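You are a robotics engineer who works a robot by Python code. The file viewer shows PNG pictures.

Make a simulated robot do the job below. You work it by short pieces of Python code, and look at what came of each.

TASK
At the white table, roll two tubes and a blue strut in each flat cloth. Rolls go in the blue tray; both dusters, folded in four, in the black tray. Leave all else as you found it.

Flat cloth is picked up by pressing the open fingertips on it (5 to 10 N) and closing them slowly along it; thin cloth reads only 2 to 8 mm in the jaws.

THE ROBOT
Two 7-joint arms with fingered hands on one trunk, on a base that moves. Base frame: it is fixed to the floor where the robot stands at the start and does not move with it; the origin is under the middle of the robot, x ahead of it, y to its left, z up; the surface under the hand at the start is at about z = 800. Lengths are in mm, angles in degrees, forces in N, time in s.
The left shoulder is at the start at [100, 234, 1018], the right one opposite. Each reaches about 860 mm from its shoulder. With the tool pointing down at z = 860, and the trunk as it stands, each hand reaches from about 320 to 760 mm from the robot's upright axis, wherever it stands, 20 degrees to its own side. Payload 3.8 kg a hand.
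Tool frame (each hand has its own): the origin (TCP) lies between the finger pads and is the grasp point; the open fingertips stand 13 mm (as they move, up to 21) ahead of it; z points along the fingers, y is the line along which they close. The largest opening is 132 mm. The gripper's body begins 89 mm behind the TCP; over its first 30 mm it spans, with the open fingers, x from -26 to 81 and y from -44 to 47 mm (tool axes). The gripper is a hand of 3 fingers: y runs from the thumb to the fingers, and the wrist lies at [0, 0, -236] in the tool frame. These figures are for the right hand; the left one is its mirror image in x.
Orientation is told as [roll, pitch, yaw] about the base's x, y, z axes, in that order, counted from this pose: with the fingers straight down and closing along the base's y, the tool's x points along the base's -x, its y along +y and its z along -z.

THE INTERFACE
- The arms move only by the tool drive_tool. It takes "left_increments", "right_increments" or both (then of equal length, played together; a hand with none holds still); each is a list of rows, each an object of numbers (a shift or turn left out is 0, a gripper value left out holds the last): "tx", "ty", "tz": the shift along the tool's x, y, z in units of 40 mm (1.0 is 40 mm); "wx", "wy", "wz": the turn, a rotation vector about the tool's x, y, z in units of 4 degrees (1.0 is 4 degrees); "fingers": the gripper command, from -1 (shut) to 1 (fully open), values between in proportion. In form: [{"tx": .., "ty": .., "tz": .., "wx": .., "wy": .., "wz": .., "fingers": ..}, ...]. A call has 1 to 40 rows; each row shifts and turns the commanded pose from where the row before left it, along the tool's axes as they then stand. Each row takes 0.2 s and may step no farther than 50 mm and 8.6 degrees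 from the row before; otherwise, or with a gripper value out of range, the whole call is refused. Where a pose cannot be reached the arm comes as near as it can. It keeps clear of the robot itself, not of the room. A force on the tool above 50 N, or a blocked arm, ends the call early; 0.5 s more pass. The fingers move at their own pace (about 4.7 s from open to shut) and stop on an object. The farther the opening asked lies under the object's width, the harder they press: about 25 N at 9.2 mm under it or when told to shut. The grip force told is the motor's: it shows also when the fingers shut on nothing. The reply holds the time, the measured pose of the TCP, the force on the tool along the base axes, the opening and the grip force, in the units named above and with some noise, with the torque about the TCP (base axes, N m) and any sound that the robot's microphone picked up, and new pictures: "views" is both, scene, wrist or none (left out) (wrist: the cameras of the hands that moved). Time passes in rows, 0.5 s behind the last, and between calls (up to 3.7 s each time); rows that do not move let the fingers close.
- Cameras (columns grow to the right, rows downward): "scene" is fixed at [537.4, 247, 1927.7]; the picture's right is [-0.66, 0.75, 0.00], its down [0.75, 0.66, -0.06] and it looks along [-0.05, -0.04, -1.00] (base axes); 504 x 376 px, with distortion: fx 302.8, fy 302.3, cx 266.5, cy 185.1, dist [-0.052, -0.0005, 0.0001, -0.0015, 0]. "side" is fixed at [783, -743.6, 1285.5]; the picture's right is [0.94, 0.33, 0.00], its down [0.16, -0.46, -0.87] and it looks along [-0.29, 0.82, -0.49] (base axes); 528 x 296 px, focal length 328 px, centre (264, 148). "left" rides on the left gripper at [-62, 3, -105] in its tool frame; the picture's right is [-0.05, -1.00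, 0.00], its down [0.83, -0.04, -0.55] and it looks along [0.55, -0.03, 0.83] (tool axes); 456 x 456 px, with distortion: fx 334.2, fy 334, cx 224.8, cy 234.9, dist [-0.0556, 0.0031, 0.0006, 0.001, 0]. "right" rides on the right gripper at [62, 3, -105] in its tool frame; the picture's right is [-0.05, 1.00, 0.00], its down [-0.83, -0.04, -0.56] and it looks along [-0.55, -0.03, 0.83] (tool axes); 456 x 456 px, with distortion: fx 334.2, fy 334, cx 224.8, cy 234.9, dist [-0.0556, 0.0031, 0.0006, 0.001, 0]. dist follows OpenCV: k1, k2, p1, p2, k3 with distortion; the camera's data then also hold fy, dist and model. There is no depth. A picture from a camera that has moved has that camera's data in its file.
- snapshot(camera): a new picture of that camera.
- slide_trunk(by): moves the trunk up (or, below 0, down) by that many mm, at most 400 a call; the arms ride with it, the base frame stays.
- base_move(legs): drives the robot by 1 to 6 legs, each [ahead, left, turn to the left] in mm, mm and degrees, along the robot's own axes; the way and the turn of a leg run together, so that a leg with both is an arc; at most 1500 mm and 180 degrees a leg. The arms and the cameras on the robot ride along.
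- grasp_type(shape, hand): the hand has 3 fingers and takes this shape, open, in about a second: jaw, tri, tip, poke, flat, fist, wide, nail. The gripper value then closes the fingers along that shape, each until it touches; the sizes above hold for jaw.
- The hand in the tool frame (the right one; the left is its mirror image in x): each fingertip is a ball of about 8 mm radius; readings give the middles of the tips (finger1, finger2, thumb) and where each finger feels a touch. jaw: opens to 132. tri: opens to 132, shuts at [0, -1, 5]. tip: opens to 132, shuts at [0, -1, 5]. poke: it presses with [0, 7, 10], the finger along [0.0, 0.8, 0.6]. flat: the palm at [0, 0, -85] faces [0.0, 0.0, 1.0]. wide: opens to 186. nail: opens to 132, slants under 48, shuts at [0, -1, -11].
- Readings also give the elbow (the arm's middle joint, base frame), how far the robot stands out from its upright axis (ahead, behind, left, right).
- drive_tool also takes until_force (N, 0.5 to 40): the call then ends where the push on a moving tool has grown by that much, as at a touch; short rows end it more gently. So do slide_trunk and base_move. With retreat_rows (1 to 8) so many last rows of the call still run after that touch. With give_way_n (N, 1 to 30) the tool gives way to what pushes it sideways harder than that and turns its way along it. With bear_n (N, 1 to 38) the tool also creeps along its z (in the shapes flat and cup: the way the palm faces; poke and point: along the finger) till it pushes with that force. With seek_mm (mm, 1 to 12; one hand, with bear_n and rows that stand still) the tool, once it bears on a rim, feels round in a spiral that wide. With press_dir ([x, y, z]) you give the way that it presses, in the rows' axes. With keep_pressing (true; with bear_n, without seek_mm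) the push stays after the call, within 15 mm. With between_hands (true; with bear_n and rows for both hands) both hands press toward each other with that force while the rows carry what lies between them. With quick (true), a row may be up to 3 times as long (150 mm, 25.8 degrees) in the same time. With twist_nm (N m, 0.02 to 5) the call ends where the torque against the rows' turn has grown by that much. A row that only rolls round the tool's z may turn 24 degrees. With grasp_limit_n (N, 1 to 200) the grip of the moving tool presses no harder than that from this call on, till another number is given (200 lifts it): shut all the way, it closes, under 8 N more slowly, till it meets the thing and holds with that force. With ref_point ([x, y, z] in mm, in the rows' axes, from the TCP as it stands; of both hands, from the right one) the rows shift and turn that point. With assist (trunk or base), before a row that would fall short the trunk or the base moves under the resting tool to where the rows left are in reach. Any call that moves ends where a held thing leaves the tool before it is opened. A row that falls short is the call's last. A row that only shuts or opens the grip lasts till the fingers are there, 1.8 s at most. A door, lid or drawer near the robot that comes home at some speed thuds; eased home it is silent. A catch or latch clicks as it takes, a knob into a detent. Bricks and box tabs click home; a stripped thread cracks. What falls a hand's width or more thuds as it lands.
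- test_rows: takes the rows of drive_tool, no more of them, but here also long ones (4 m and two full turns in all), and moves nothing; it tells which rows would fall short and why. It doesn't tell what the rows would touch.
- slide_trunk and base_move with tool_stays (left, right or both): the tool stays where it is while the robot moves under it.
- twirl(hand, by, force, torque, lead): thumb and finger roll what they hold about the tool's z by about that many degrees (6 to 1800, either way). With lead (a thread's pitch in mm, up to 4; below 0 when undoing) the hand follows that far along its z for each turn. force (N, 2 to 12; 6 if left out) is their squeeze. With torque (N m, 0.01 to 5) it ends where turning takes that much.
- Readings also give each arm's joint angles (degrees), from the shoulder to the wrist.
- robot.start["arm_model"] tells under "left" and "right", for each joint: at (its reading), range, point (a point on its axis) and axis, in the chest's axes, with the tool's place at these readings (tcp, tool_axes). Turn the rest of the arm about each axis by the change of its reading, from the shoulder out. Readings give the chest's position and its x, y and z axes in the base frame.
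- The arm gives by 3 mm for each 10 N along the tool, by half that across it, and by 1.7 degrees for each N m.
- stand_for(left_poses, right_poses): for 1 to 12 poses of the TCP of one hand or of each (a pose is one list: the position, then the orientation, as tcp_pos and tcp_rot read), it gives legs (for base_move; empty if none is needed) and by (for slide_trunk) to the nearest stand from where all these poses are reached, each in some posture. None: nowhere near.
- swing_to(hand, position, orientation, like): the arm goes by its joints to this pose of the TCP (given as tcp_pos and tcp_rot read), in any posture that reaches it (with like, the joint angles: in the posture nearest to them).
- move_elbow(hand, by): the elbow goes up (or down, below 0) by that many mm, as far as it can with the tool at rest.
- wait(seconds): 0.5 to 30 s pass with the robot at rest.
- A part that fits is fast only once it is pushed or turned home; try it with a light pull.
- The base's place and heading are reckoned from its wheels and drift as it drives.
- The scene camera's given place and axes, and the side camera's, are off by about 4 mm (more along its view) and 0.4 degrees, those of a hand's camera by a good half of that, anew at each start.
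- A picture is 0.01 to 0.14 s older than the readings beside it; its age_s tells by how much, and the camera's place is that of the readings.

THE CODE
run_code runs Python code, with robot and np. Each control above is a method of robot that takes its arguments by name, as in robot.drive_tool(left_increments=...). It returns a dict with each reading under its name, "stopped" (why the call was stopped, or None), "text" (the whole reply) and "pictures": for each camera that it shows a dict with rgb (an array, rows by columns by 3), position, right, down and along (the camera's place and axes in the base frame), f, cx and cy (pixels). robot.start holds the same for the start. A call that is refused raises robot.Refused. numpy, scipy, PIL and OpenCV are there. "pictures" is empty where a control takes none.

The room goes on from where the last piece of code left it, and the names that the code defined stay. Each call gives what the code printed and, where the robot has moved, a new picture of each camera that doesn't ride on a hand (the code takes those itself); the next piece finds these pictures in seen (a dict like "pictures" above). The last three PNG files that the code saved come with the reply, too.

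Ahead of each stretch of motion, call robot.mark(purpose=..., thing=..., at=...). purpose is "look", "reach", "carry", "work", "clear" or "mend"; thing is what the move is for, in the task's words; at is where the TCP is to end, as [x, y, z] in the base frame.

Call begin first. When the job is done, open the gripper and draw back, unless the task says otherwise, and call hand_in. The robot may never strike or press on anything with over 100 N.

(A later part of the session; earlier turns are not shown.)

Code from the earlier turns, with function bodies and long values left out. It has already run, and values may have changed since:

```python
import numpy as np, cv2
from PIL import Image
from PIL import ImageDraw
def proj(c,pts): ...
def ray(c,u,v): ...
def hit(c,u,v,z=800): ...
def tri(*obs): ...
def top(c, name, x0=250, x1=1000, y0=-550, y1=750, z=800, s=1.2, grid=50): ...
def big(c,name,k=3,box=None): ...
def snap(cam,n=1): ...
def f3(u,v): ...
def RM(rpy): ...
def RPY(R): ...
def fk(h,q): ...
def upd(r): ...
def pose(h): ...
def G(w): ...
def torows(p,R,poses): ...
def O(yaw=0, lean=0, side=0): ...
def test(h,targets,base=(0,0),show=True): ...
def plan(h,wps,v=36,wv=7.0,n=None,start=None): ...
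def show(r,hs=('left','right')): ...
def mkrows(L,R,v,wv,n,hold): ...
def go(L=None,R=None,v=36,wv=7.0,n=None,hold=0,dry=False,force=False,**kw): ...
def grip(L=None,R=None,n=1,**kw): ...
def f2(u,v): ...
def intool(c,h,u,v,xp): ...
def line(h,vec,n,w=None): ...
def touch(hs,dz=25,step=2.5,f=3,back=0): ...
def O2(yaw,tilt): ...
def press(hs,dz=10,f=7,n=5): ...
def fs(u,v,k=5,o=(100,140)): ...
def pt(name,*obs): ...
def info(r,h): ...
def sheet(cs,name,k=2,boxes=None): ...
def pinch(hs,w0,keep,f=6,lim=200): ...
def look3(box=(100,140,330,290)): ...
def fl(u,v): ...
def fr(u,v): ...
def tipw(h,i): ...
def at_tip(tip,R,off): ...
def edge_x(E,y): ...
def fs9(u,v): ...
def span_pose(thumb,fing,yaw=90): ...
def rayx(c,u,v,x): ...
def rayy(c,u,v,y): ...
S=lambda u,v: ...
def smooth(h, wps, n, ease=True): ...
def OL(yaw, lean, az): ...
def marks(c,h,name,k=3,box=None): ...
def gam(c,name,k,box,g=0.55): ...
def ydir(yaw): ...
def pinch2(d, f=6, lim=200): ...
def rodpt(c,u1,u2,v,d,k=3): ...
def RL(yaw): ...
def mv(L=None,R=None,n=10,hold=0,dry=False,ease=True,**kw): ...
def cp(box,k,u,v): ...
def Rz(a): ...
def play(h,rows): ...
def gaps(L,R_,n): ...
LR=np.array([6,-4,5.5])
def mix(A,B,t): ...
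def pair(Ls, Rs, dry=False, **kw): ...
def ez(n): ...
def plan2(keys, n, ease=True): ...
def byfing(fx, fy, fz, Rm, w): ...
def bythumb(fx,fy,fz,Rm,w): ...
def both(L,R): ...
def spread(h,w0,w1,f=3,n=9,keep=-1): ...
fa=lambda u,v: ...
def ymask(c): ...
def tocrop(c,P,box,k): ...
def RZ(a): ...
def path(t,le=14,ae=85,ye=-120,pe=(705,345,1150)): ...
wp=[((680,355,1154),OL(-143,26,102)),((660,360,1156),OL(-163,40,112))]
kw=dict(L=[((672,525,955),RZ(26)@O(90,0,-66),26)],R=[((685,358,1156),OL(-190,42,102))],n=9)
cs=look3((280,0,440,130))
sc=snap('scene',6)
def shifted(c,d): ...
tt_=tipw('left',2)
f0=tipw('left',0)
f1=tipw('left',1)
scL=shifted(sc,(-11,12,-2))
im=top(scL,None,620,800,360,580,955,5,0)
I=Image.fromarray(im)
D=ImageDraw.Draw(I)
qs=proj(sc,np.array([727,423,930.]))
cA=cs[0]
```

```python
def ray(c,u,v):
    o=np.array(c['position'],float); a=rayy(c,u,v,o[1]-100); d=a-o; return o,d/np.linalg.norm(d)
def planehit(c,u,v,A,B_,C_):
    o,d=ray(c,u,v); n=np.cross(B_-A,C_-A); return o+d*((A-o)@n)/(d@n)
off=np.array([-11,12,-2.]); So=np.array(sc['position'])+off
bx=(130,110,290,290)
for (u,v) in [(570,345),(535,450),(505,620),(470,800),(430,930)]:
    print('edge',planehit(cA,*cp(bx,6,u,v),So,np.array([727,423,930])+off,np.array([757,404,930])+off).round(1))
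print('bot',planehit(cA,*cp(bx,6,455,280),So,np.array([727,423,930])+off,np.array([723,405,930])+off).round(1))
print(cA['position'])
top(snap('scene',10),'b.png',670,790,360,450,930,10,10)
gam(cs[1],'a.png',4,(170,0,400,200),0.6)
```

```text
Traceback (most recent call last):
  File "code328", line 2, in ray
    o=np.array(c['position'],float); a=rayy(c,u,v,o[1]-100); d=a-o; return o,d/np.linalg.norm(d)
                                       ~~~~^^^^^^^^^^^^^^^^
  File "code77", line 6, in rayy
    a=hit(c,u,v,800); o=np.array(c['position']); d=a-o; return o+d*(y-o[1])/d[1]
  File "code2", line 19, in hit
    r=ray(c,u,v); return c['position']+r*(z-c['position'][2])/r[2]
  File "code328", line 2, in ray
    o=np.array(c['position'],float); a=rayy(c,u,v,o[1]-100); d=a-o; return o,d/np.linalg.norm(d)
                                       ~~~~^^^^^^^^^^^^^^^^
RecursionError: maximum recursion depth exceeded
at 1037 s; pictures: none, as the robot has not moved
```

```python
import linecache,re
src=''.join(linecache.getlines('code2'))
m=re.search(r'^def ray\(.*?(?=^\S)',src,re.S|re.M); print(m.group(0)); exec(m.group(0),globals())
def planehit(c,u,v,A,B_,C_):
    o=np.array(c['position'],float); d=ray(c,u,v); n=np.cross(B_-A,C_-A); return o+d*((A-o)@n)/(d@n)
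off=np.array([-11,12,-2.]); So=np.array(sc['position'])+off
bx=(130,110,290,290)
for (u,v) in [(570,345),(535,450),(505,620),(470,800),(430,930)]:
    print('edge',planehit(cA,*cp(bx,6,u,v),So,np.array([727,423,930])+off,np.array([757,404,930])+off).round(1))
print('bot',planehit(cA,*cp(bx,6,455,280),So,np.array([727,423,930])+off,np.array([723,405,930])+off).round(1))
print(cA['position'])
top(snap('scene',10),'b.png',670,790,360,450,930,10,10)
gam(cs[1],'a.png',4,(170,0,400,200),0.6)
```

```text
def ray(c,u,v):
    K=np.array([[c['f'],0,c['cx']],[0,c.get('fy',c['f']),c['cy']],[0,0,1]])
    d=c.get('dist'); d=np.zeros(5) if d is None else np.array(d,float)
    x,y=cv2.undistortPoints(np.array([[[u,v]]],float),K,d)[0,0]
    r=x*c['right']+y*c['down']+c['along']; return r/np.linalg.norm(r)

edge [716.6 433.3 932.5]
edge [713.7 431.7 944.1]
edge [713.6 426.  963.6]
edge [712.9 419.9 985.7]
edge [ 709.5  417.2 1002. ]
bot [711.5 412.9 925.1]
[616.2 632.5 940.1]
at 1037 s; pictures: b.png, a.png
```

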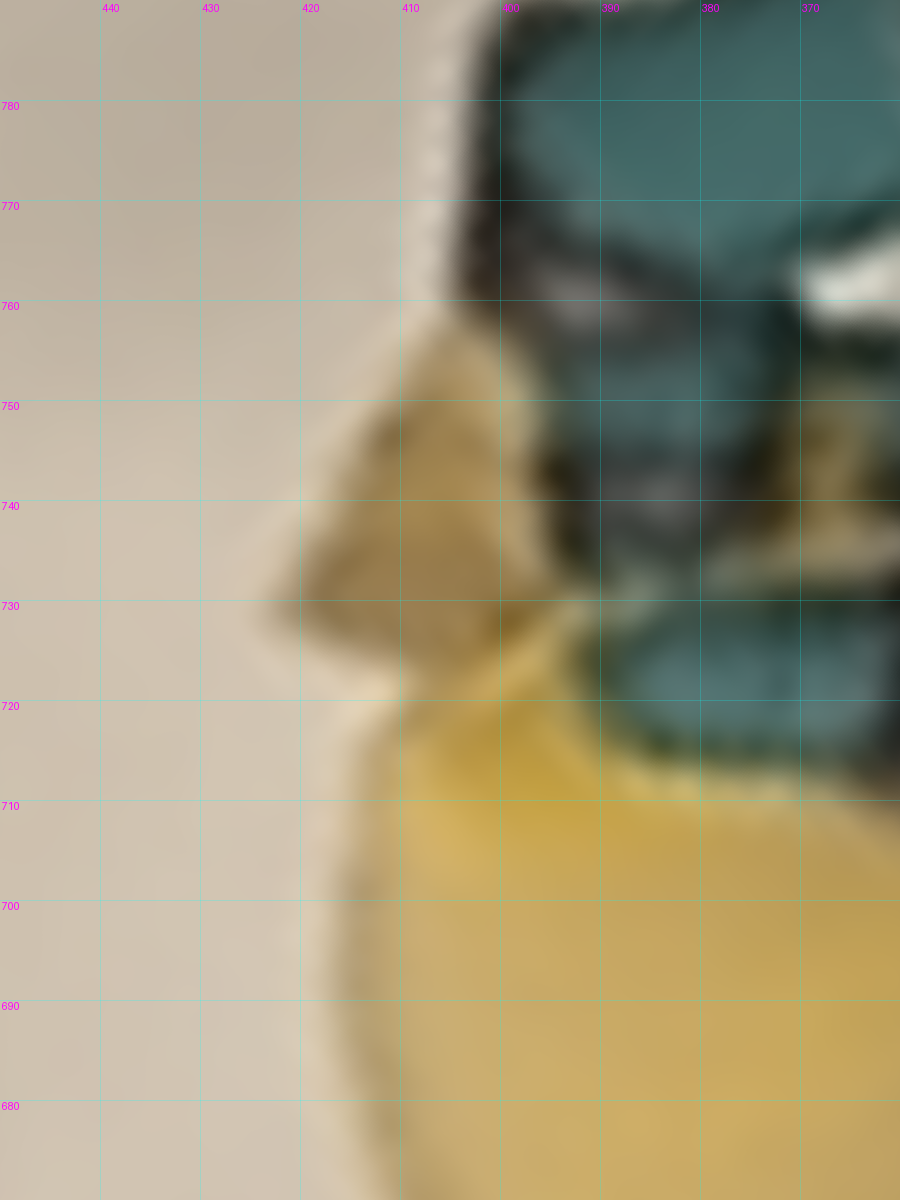

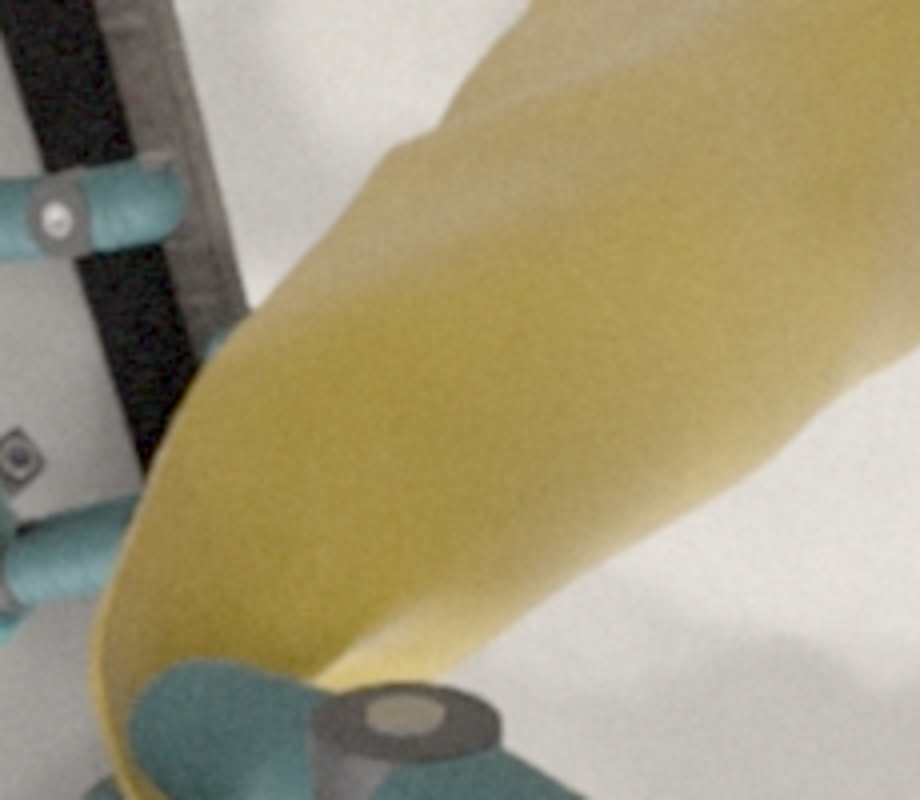

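```python
robot.mark(purpose='reach',thing='yellow duster',at=[722,412,955])
Rg=RZ(-3)@O(90,0,-67)
r=mv(L=[byfing(690,475,957,RZ(6)@O(90,0,-67),22),byfing(701,434,955,Rg,21)],n=9,hold=2)
cs=look3((280,0,440,130)); 
sc=snap('scene',8); top(shifted(sc,off),'b.png',660,780,370,490,950,8,10); print(tipw('left',0),tipw('left',1),tipw('left',2))
```

```text
left p [721.0, 436.5, 957.0] rot [-0.3, 67.0, 86.9] F [0.0, 0.2, 1.1] w 20.6 gf 0.1 q [92, 71, -43, 83, -38, 70, 24]
  > left joints allow a turn about the tool's z of: [210.0, -190.0]
[703.27896207 437.99944038 943.97515861] [703.14530549 428.10598545 966.50317861] [738.99965873 431.9256562  955.47433145]
at 1039 s; pictures: scene, side, a.png, c.png, b.png
```

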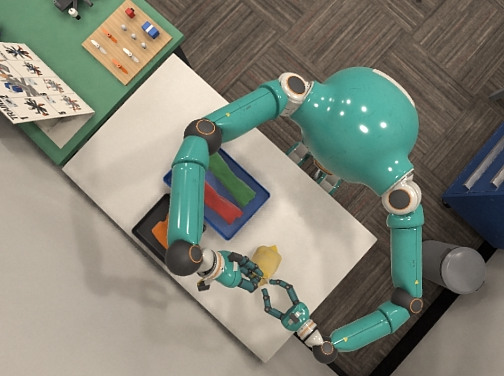

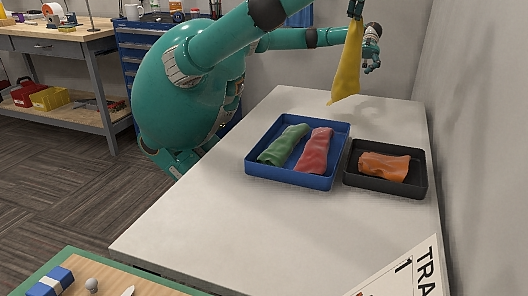

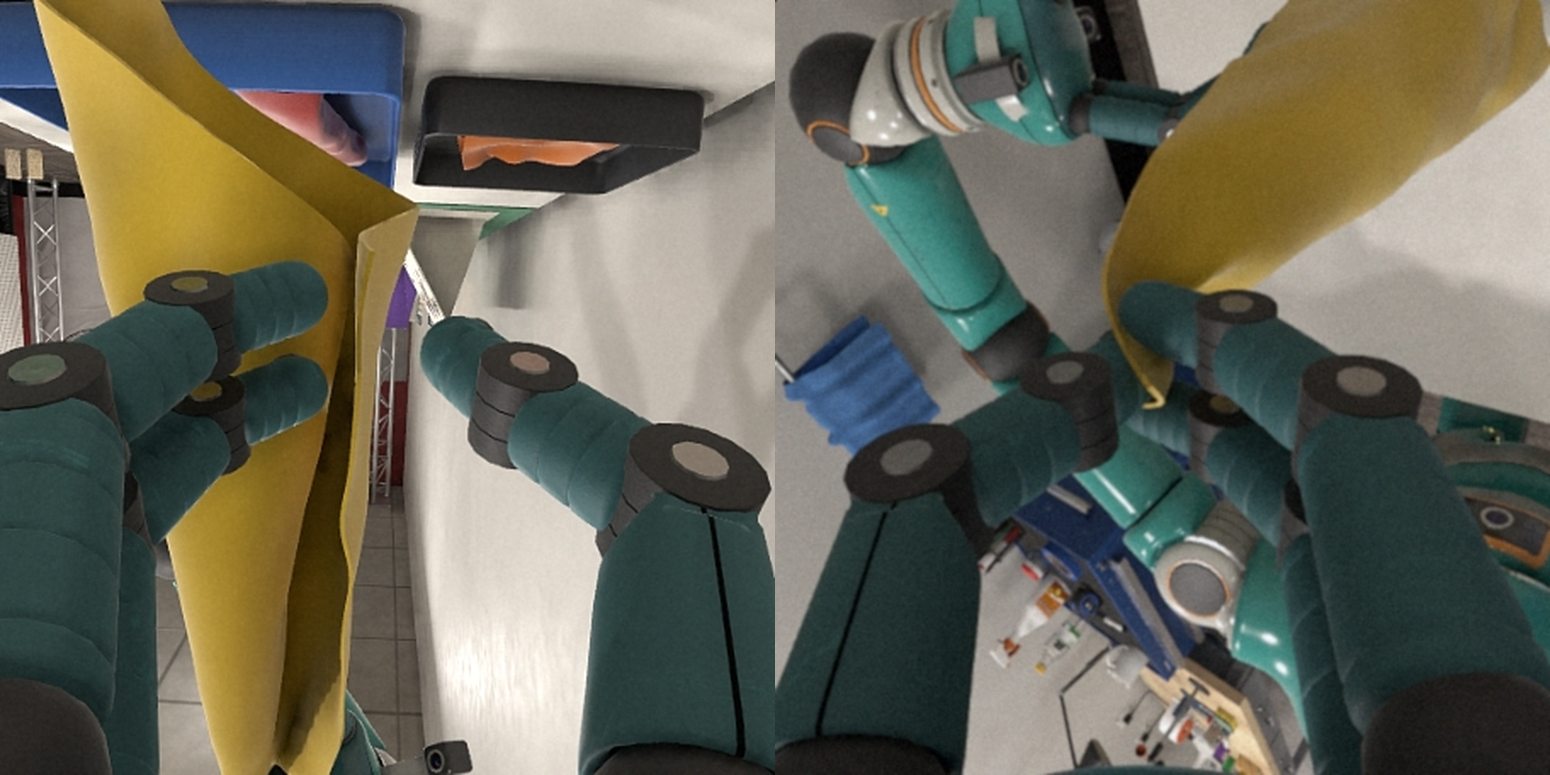

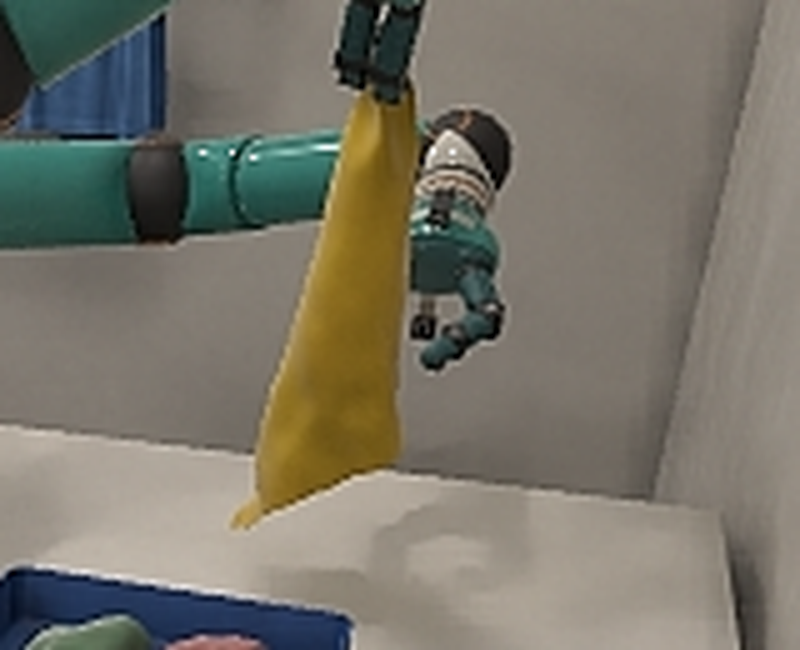

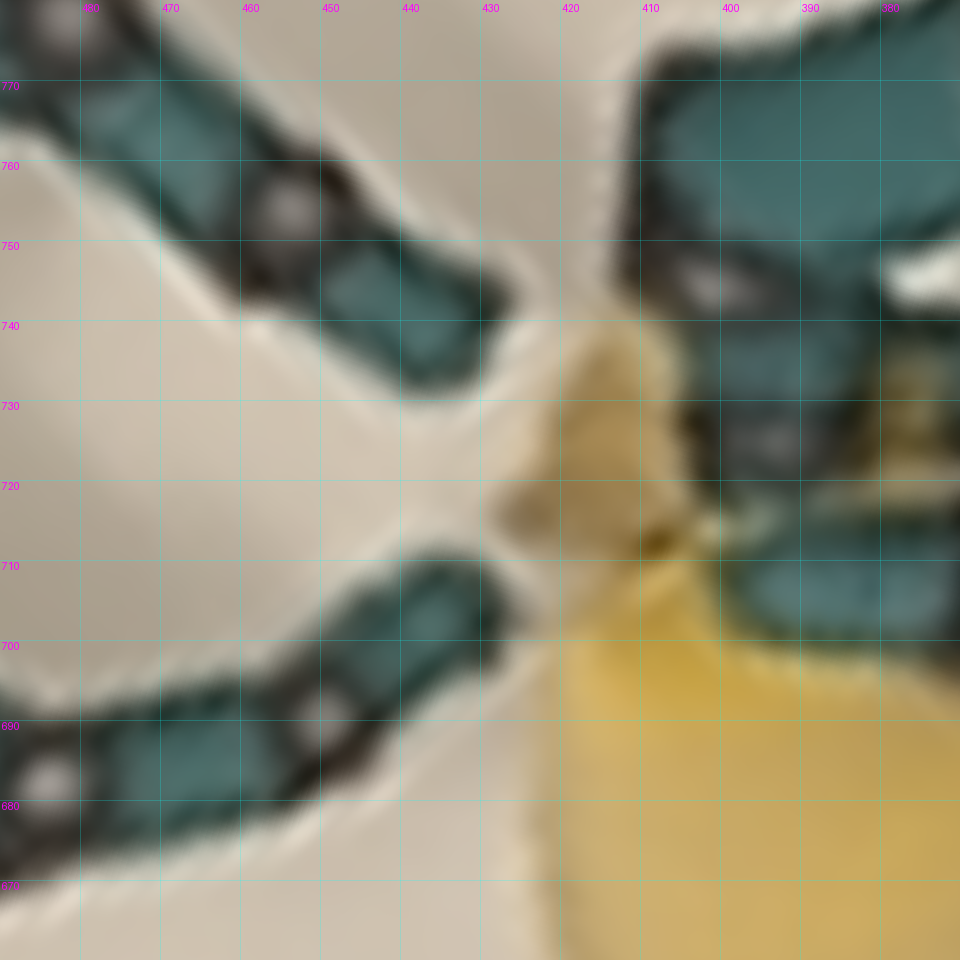

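```python
cB=cs[0]; b2=(160,100,300,330); gam(cB,'a.png',6,b2,0.8)
for P_ in ([716,434,932.7],[713.6,426,963.6],[711.5,413,925]): print(tocrop(cB,P_,b2,6))
```

```text
(np.float64(327.0), np.float64(302.0))
(np.float64(279.0), np.float64(783.0))
(np.float64(285.0), np.float64(207.0))
at 1039 s; pictures: a.png
```

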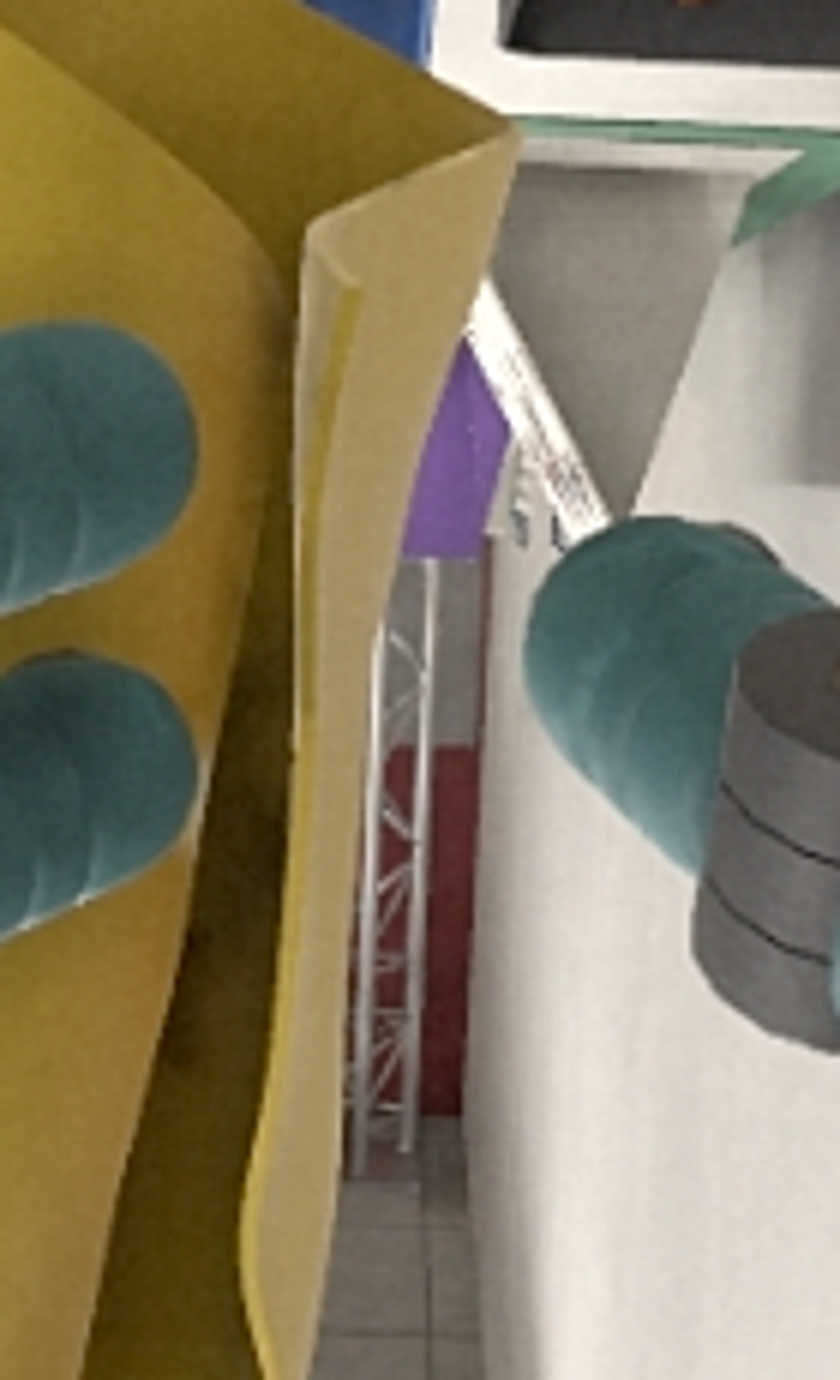

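```python
Q=pt('Q',(cA,*cp(bx,6,570,345)),(cB,*cp(b2,6,352,288)))
pt('kink',(cA,*cp(bx,6,455,280)),(cB,*cp(b2,6,312,225)))
pt('e',(cA,*cp(bx,6,430,950)),(cB,*cp(b2,6,245,1220)))
r=mv(L=[byfing(705,421,954,Rg,21),byfing(710,408,952,Rg,21)],n=6,hold=2)
cs=look3((280,0,440,130)); gam(cs[0],'b.png',5,(140,100,320,320),0.8); print(tipw('left',0),tipw('left',1),tipw('left',2))
```

```text
Q [717.4 431.9 932.1] [0.4 0.4]
kink [713.2 409.  925.3] [0.5 0.5]
e [ 711.4  410.9 1003.7] [2.6 2.6]
left p [729.1, 412.7, 954.0] rot [-0.3, 66.9, 86.5] F [-0.3, 0.2, 1.2] w 20.6 gf 0.0 q [94, 67, -44, 81, -40, 69, 25]
  > left joints allow a turn about the tool's z of: [210.0, -190.0]
[711.39124965 414.34580843 940.97611903] [711.18612811 404.41429725 963.48685005] [747.0674483  408.00277066 952.46806063]
at 1041 s; pictures: scene, side, a.png, c.png, b.png
```

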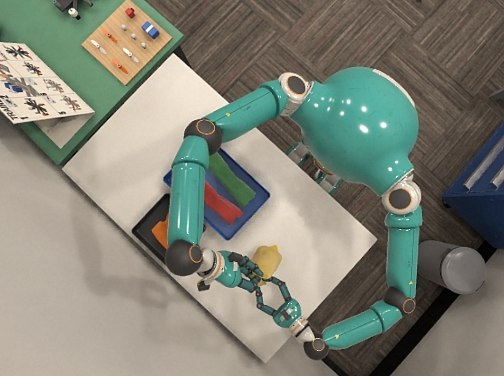

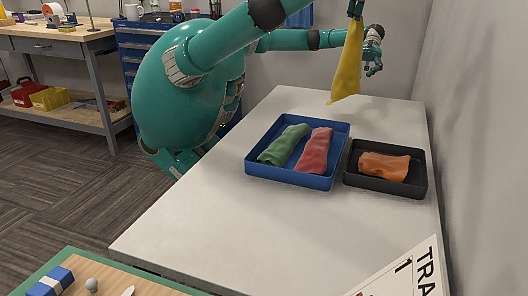

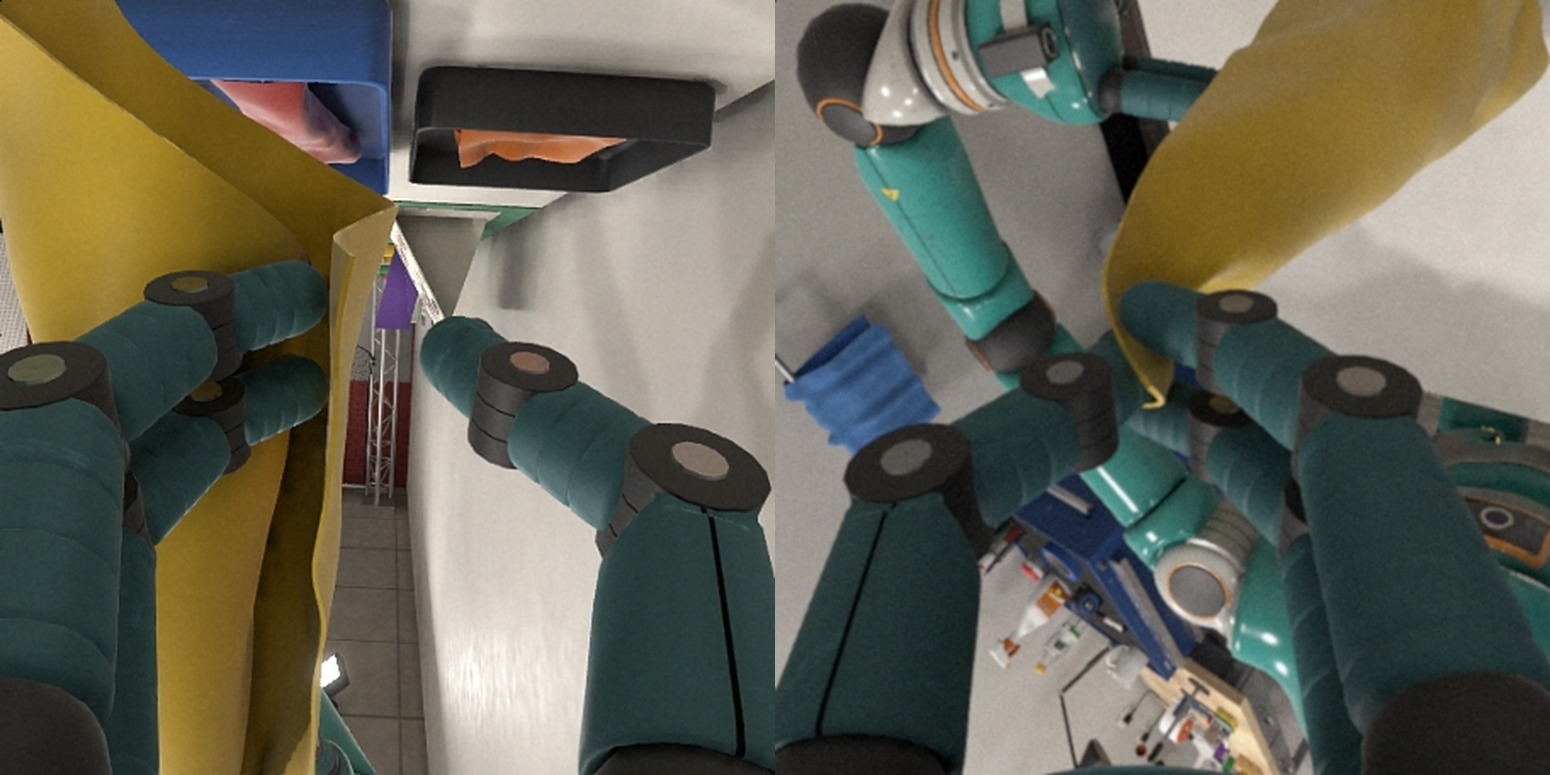

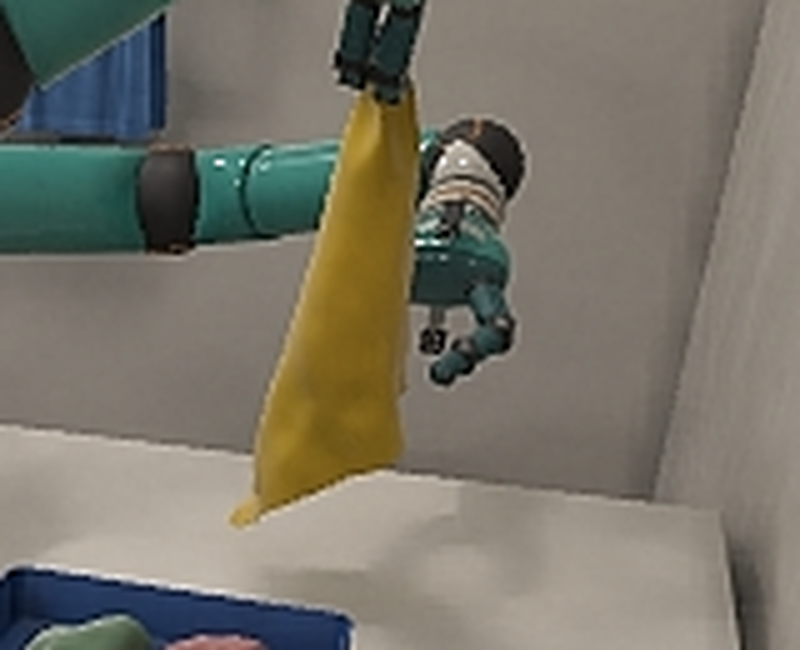

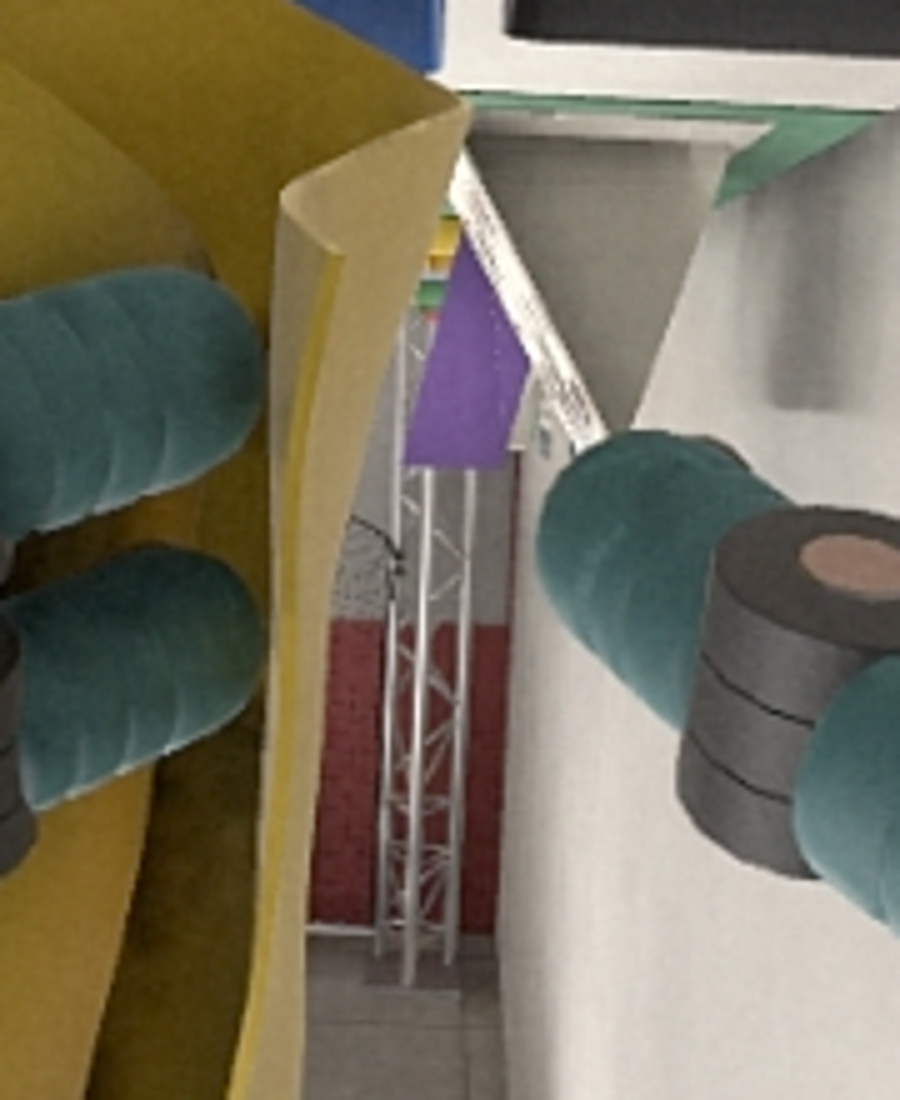

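```python
r=upd(robot.drive_tool(left_increments=[dict(fingers=-1,ty=1.8/40,tz=1.0/40)]*4+[dict()]*3)); show(r,['left']); print(r['left_fingertips'])
cs=look3((280,0,440,130)); gam(cs[0],'b.png',5,(140,100,320,320),0.8)
```

```text
left p [722.4, 409.8, 953.4] rot [-0.3, 67.0, 86.5] F [-0.3, 0.2, 1.7] w 0.0 gf 24.7 q [93, 68, -44, 84, -40, 68, 26]
  > left joints allow a turn about the tool's z of: [210.0, -190.0]
[[-12.2, 3.7, 4.6], [12.3, 4.5, 6.0], [0.5, -8.2, 4.7]]
at 1044 s; pictures: scene, side, a.png, c.png, b.png
```

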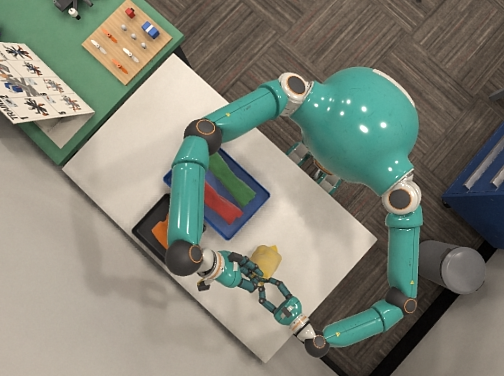

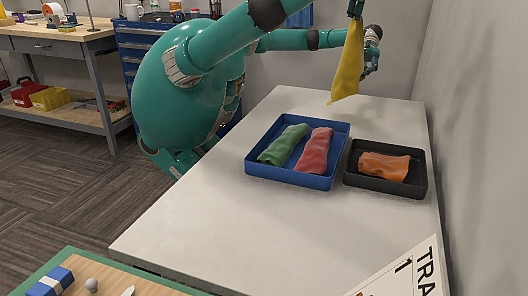

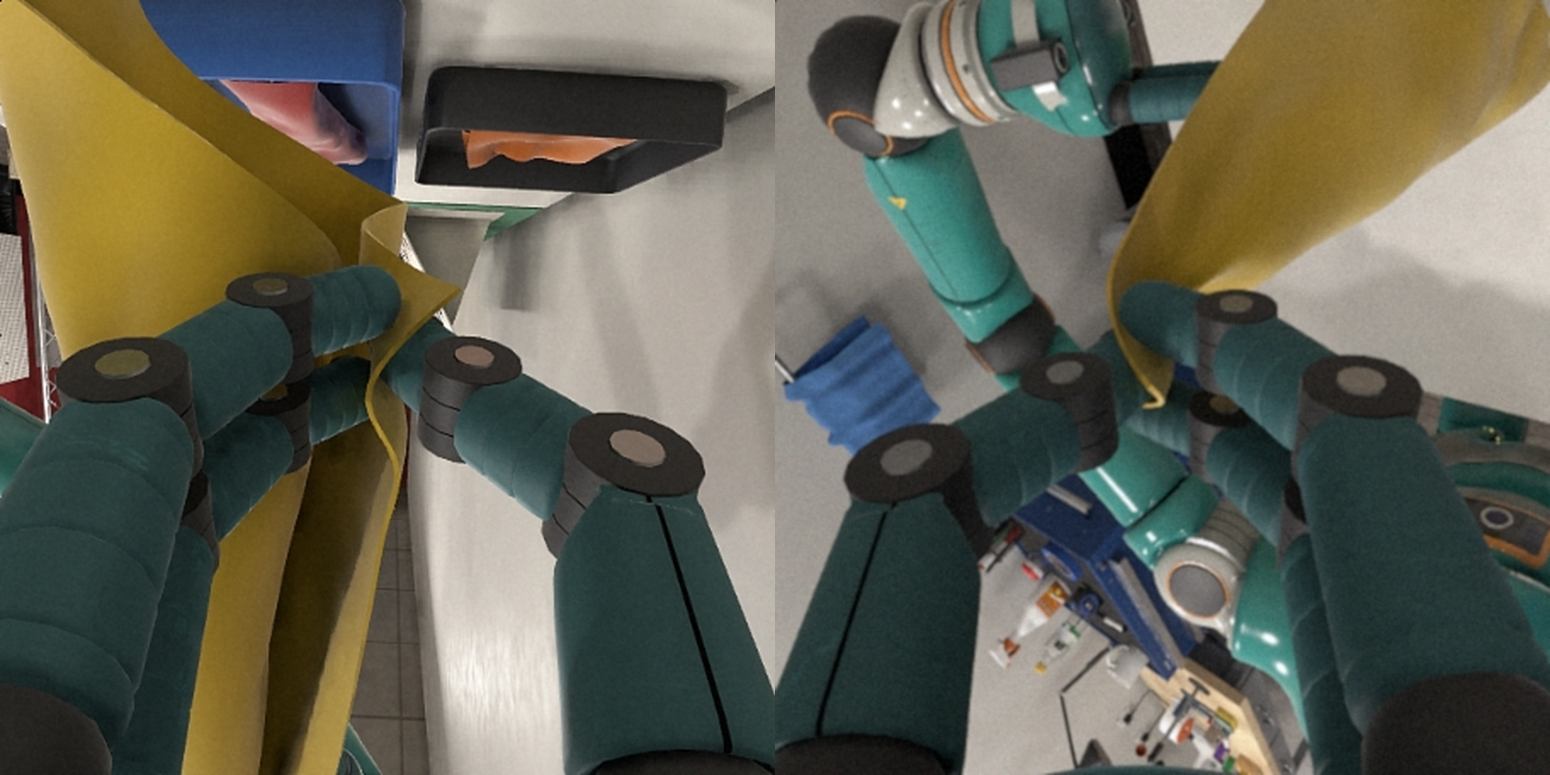

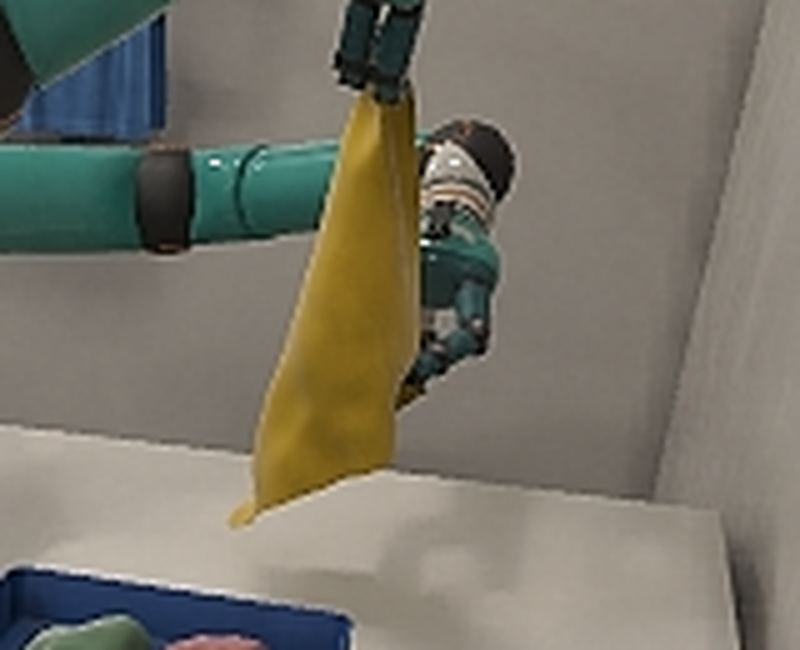

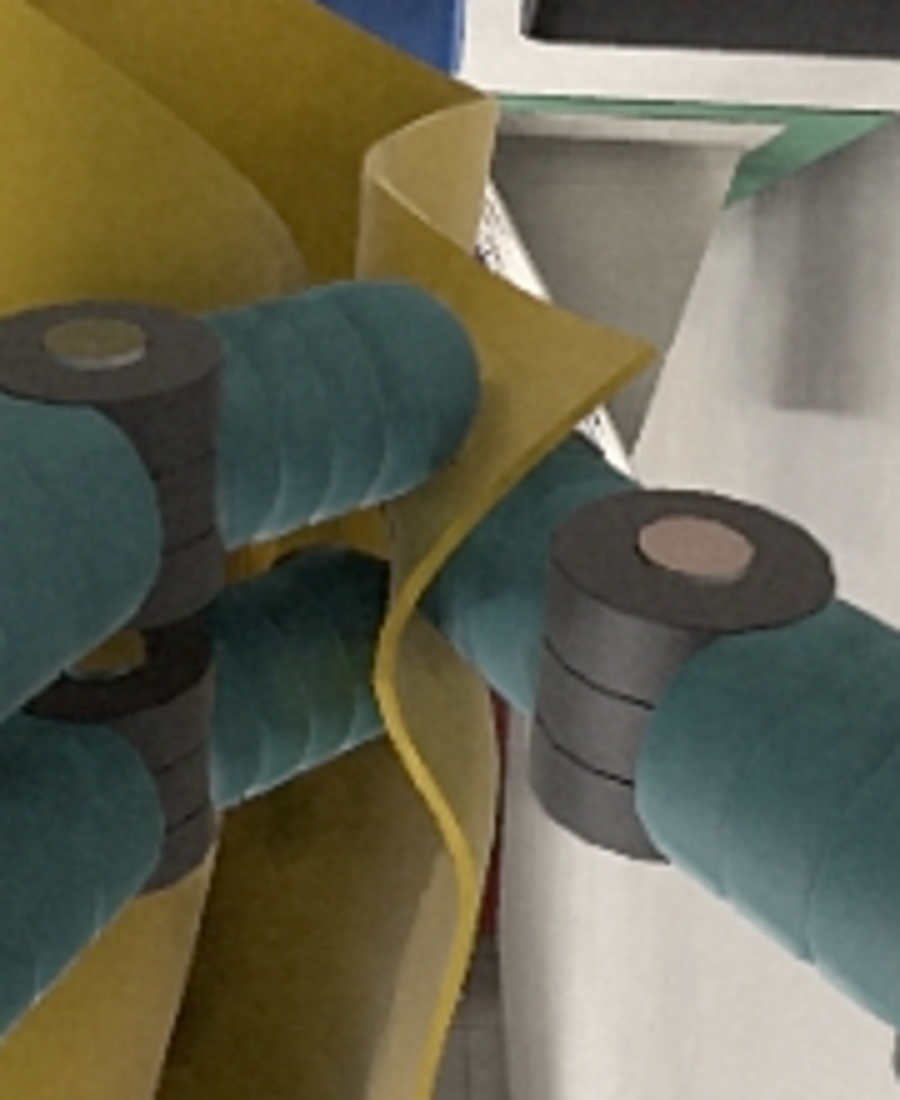

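```python
pl,Rl=pose('left'); pr,Rr=pose('right')
RLe=O(90,18,-6); RRe=O(-90,18,24)
d0=pl-(pr-LR); L0=np.linalg.norm(d0); u0=d0/L0; u1=np.array([0,1.,0]); ang=np.arccos(u0@u1)
pre=np.array([606,338,1078.]); Ls=[];Rs=[]
N=22
for i in range(1,N+1):
    t=i/N; t=3*t*t-2*t**3
    u=(np.sin((1-t)*ang)*u0+np.sin(t*ang)*u1)/np.sin(ang); ln=L0+(188-L0)*min(t*3,1)
    q=pr+(pre-pr)*np.array([t,t,t**2.5])
    Rs.append((q,mix(Rr,RRe,t),None)); Ls.append((q-LR+u*ln,mix(Rl,RLe,t),None))
Ls+=[Ls[-1]]*3; Rs+=[Rs[-1]]*3
print(L0,[a[0].round(0).tolist() for a in Ls[::4]])
pair(Ls,Rs,dry=True)
robot.mark(purpose='work',thing='yellow duster',at=list(Ls[-1][0].round(0)))
r=pair(Ls,Rs)
cs=look3((270,0,430,140)); 
sc=snap('scene',6); top(shifted(sc,off),'b.png',480,780,260,600,900,3.2,50)
```

```text
207.04832769187007 [[722.0, 411.0, 954.0], [708.0, 439.0, 971.0], [681.0, 479.0, 1006.0], [648.0, 515.0, 1039.0], [617.0, 530.0, 1063.0], [601.0, 530.0, 1072.0], [600.0, 530.0, 1072.0]]
[(np.float64(15.7), np.float64(4.3)), (np.float64(9.0), np.float64(7.3))] every row is in reach
left p [599.3, 529.7, 1071.7] rot [-17.8, 6.0, 90.1] F [0.2, 0.4, 1.0] w 0.0 gf 24.6 q [133, 83, -51, 112, -70, 107, 67]
right p [605.4, 338.7, 1078.5] rot [17.7, 24.2, -90.5] F [0.8, 0.4, 0.4] w 0.0 gf 24.8 q [149, 59, -70, 106, 109, -79, 91]
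  > left joints allow a turn about the tool's z of: [240.0, -110.0]
  > right joints allow a turn about the tool's z of: [90.0, -260.0]
at 1057 s; pictures: scene, side, a.png, c.png, b.png
```

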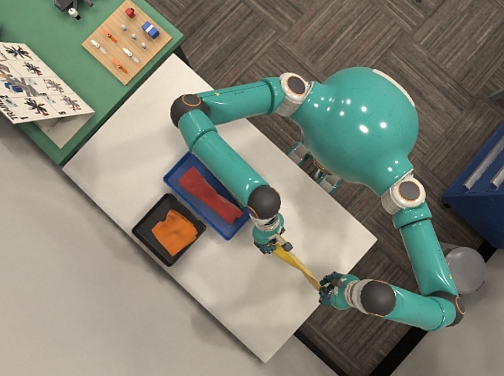

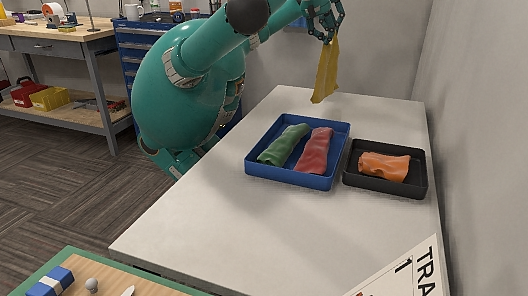

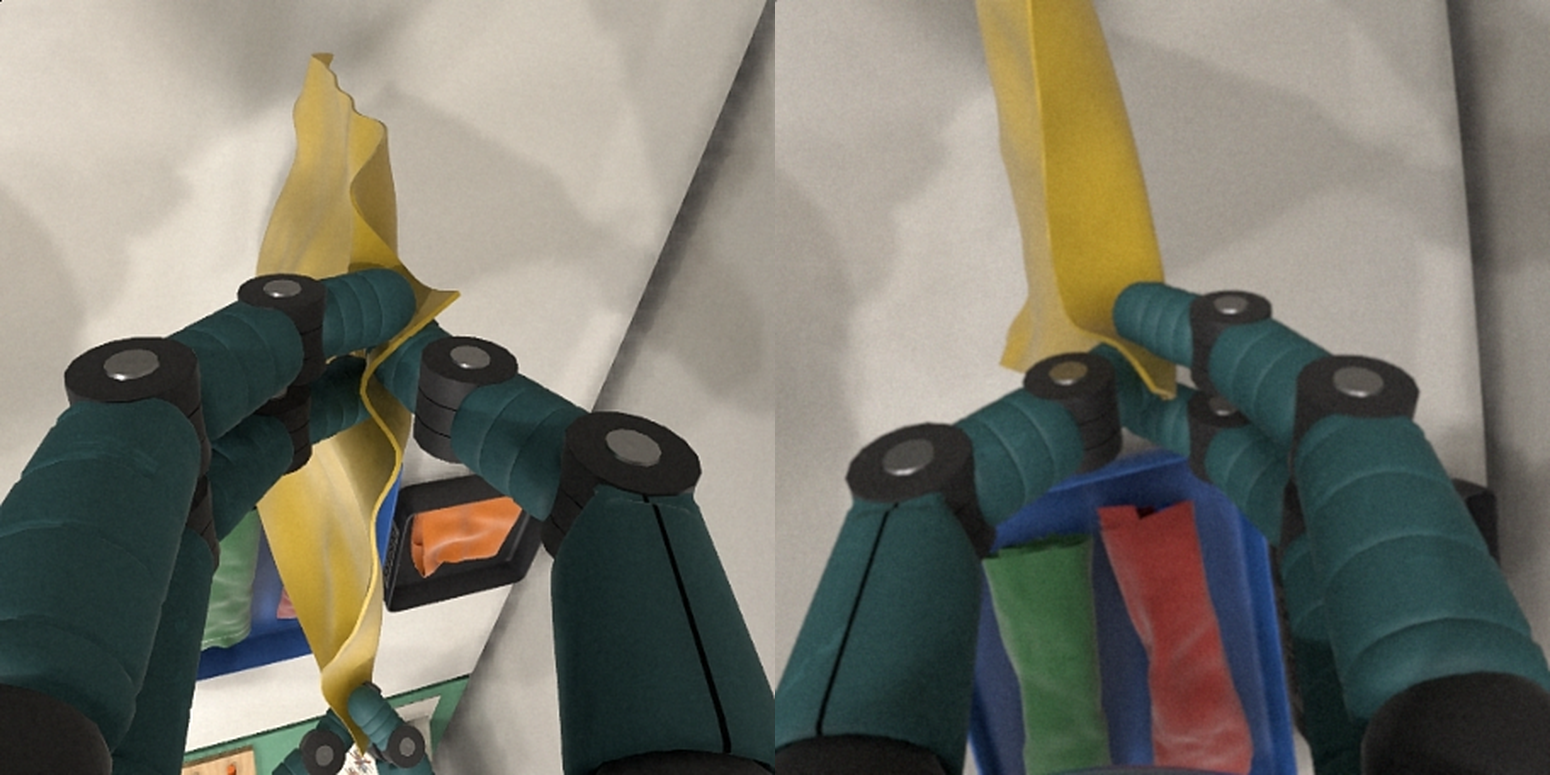

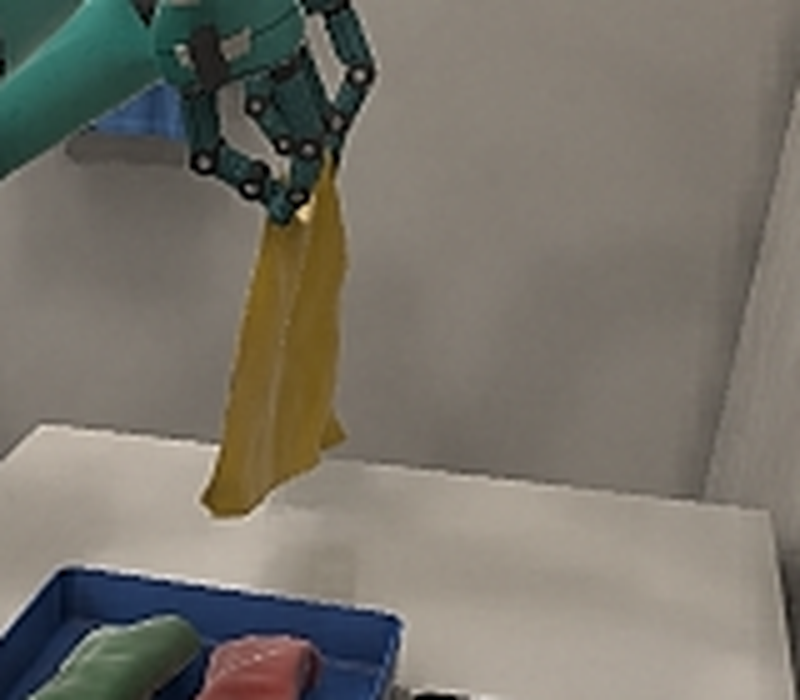

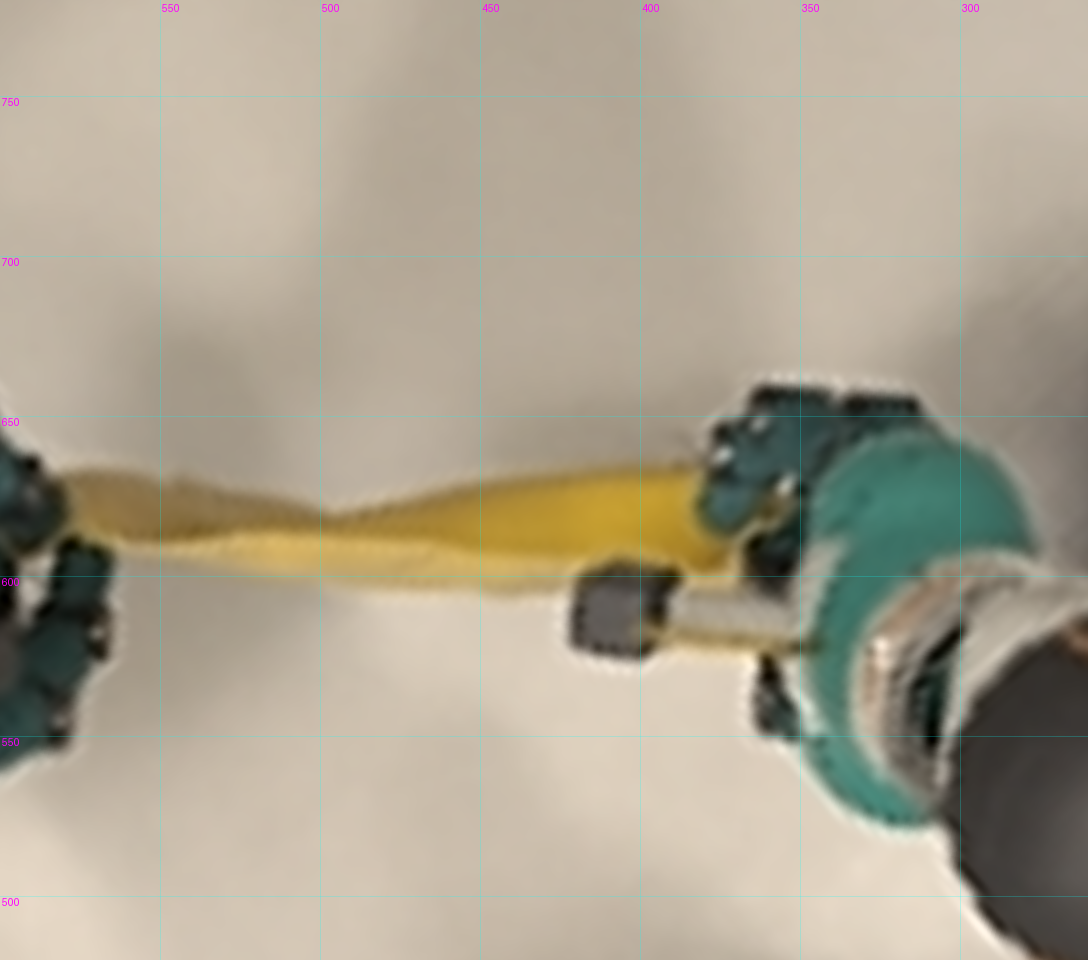

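```python
s=snap('side',8); bs=(295,20,355,115); gam(s,'a.png',12,bs,0.65)
sL=shifted(s,off); sR=shifted(s,off+LR)
pt('BL',(cs[0],*fl(330,55)),(sL,*cp((270,0,430,140),5,345,438)))
pt('BR',(cs[1],*fr(1002,365)),(sR,*cp((270,0,430,140),5,200,497)))
print(proj(sL,pose('left')[0]),proj(sR,pose('right')[0]))
gam(cs[0],'b.png',5,(130,10,290,200),0.8)
```

```text
BL [635.6 557.  854.8] [2.5 2.5]
BR [569.2 332.3 880. ] [0.2 0.2]
[334.77014054  30.78313789] [325.64678903  40.2796164 ]
at 1062 s; pictures: a.png, b.png
```

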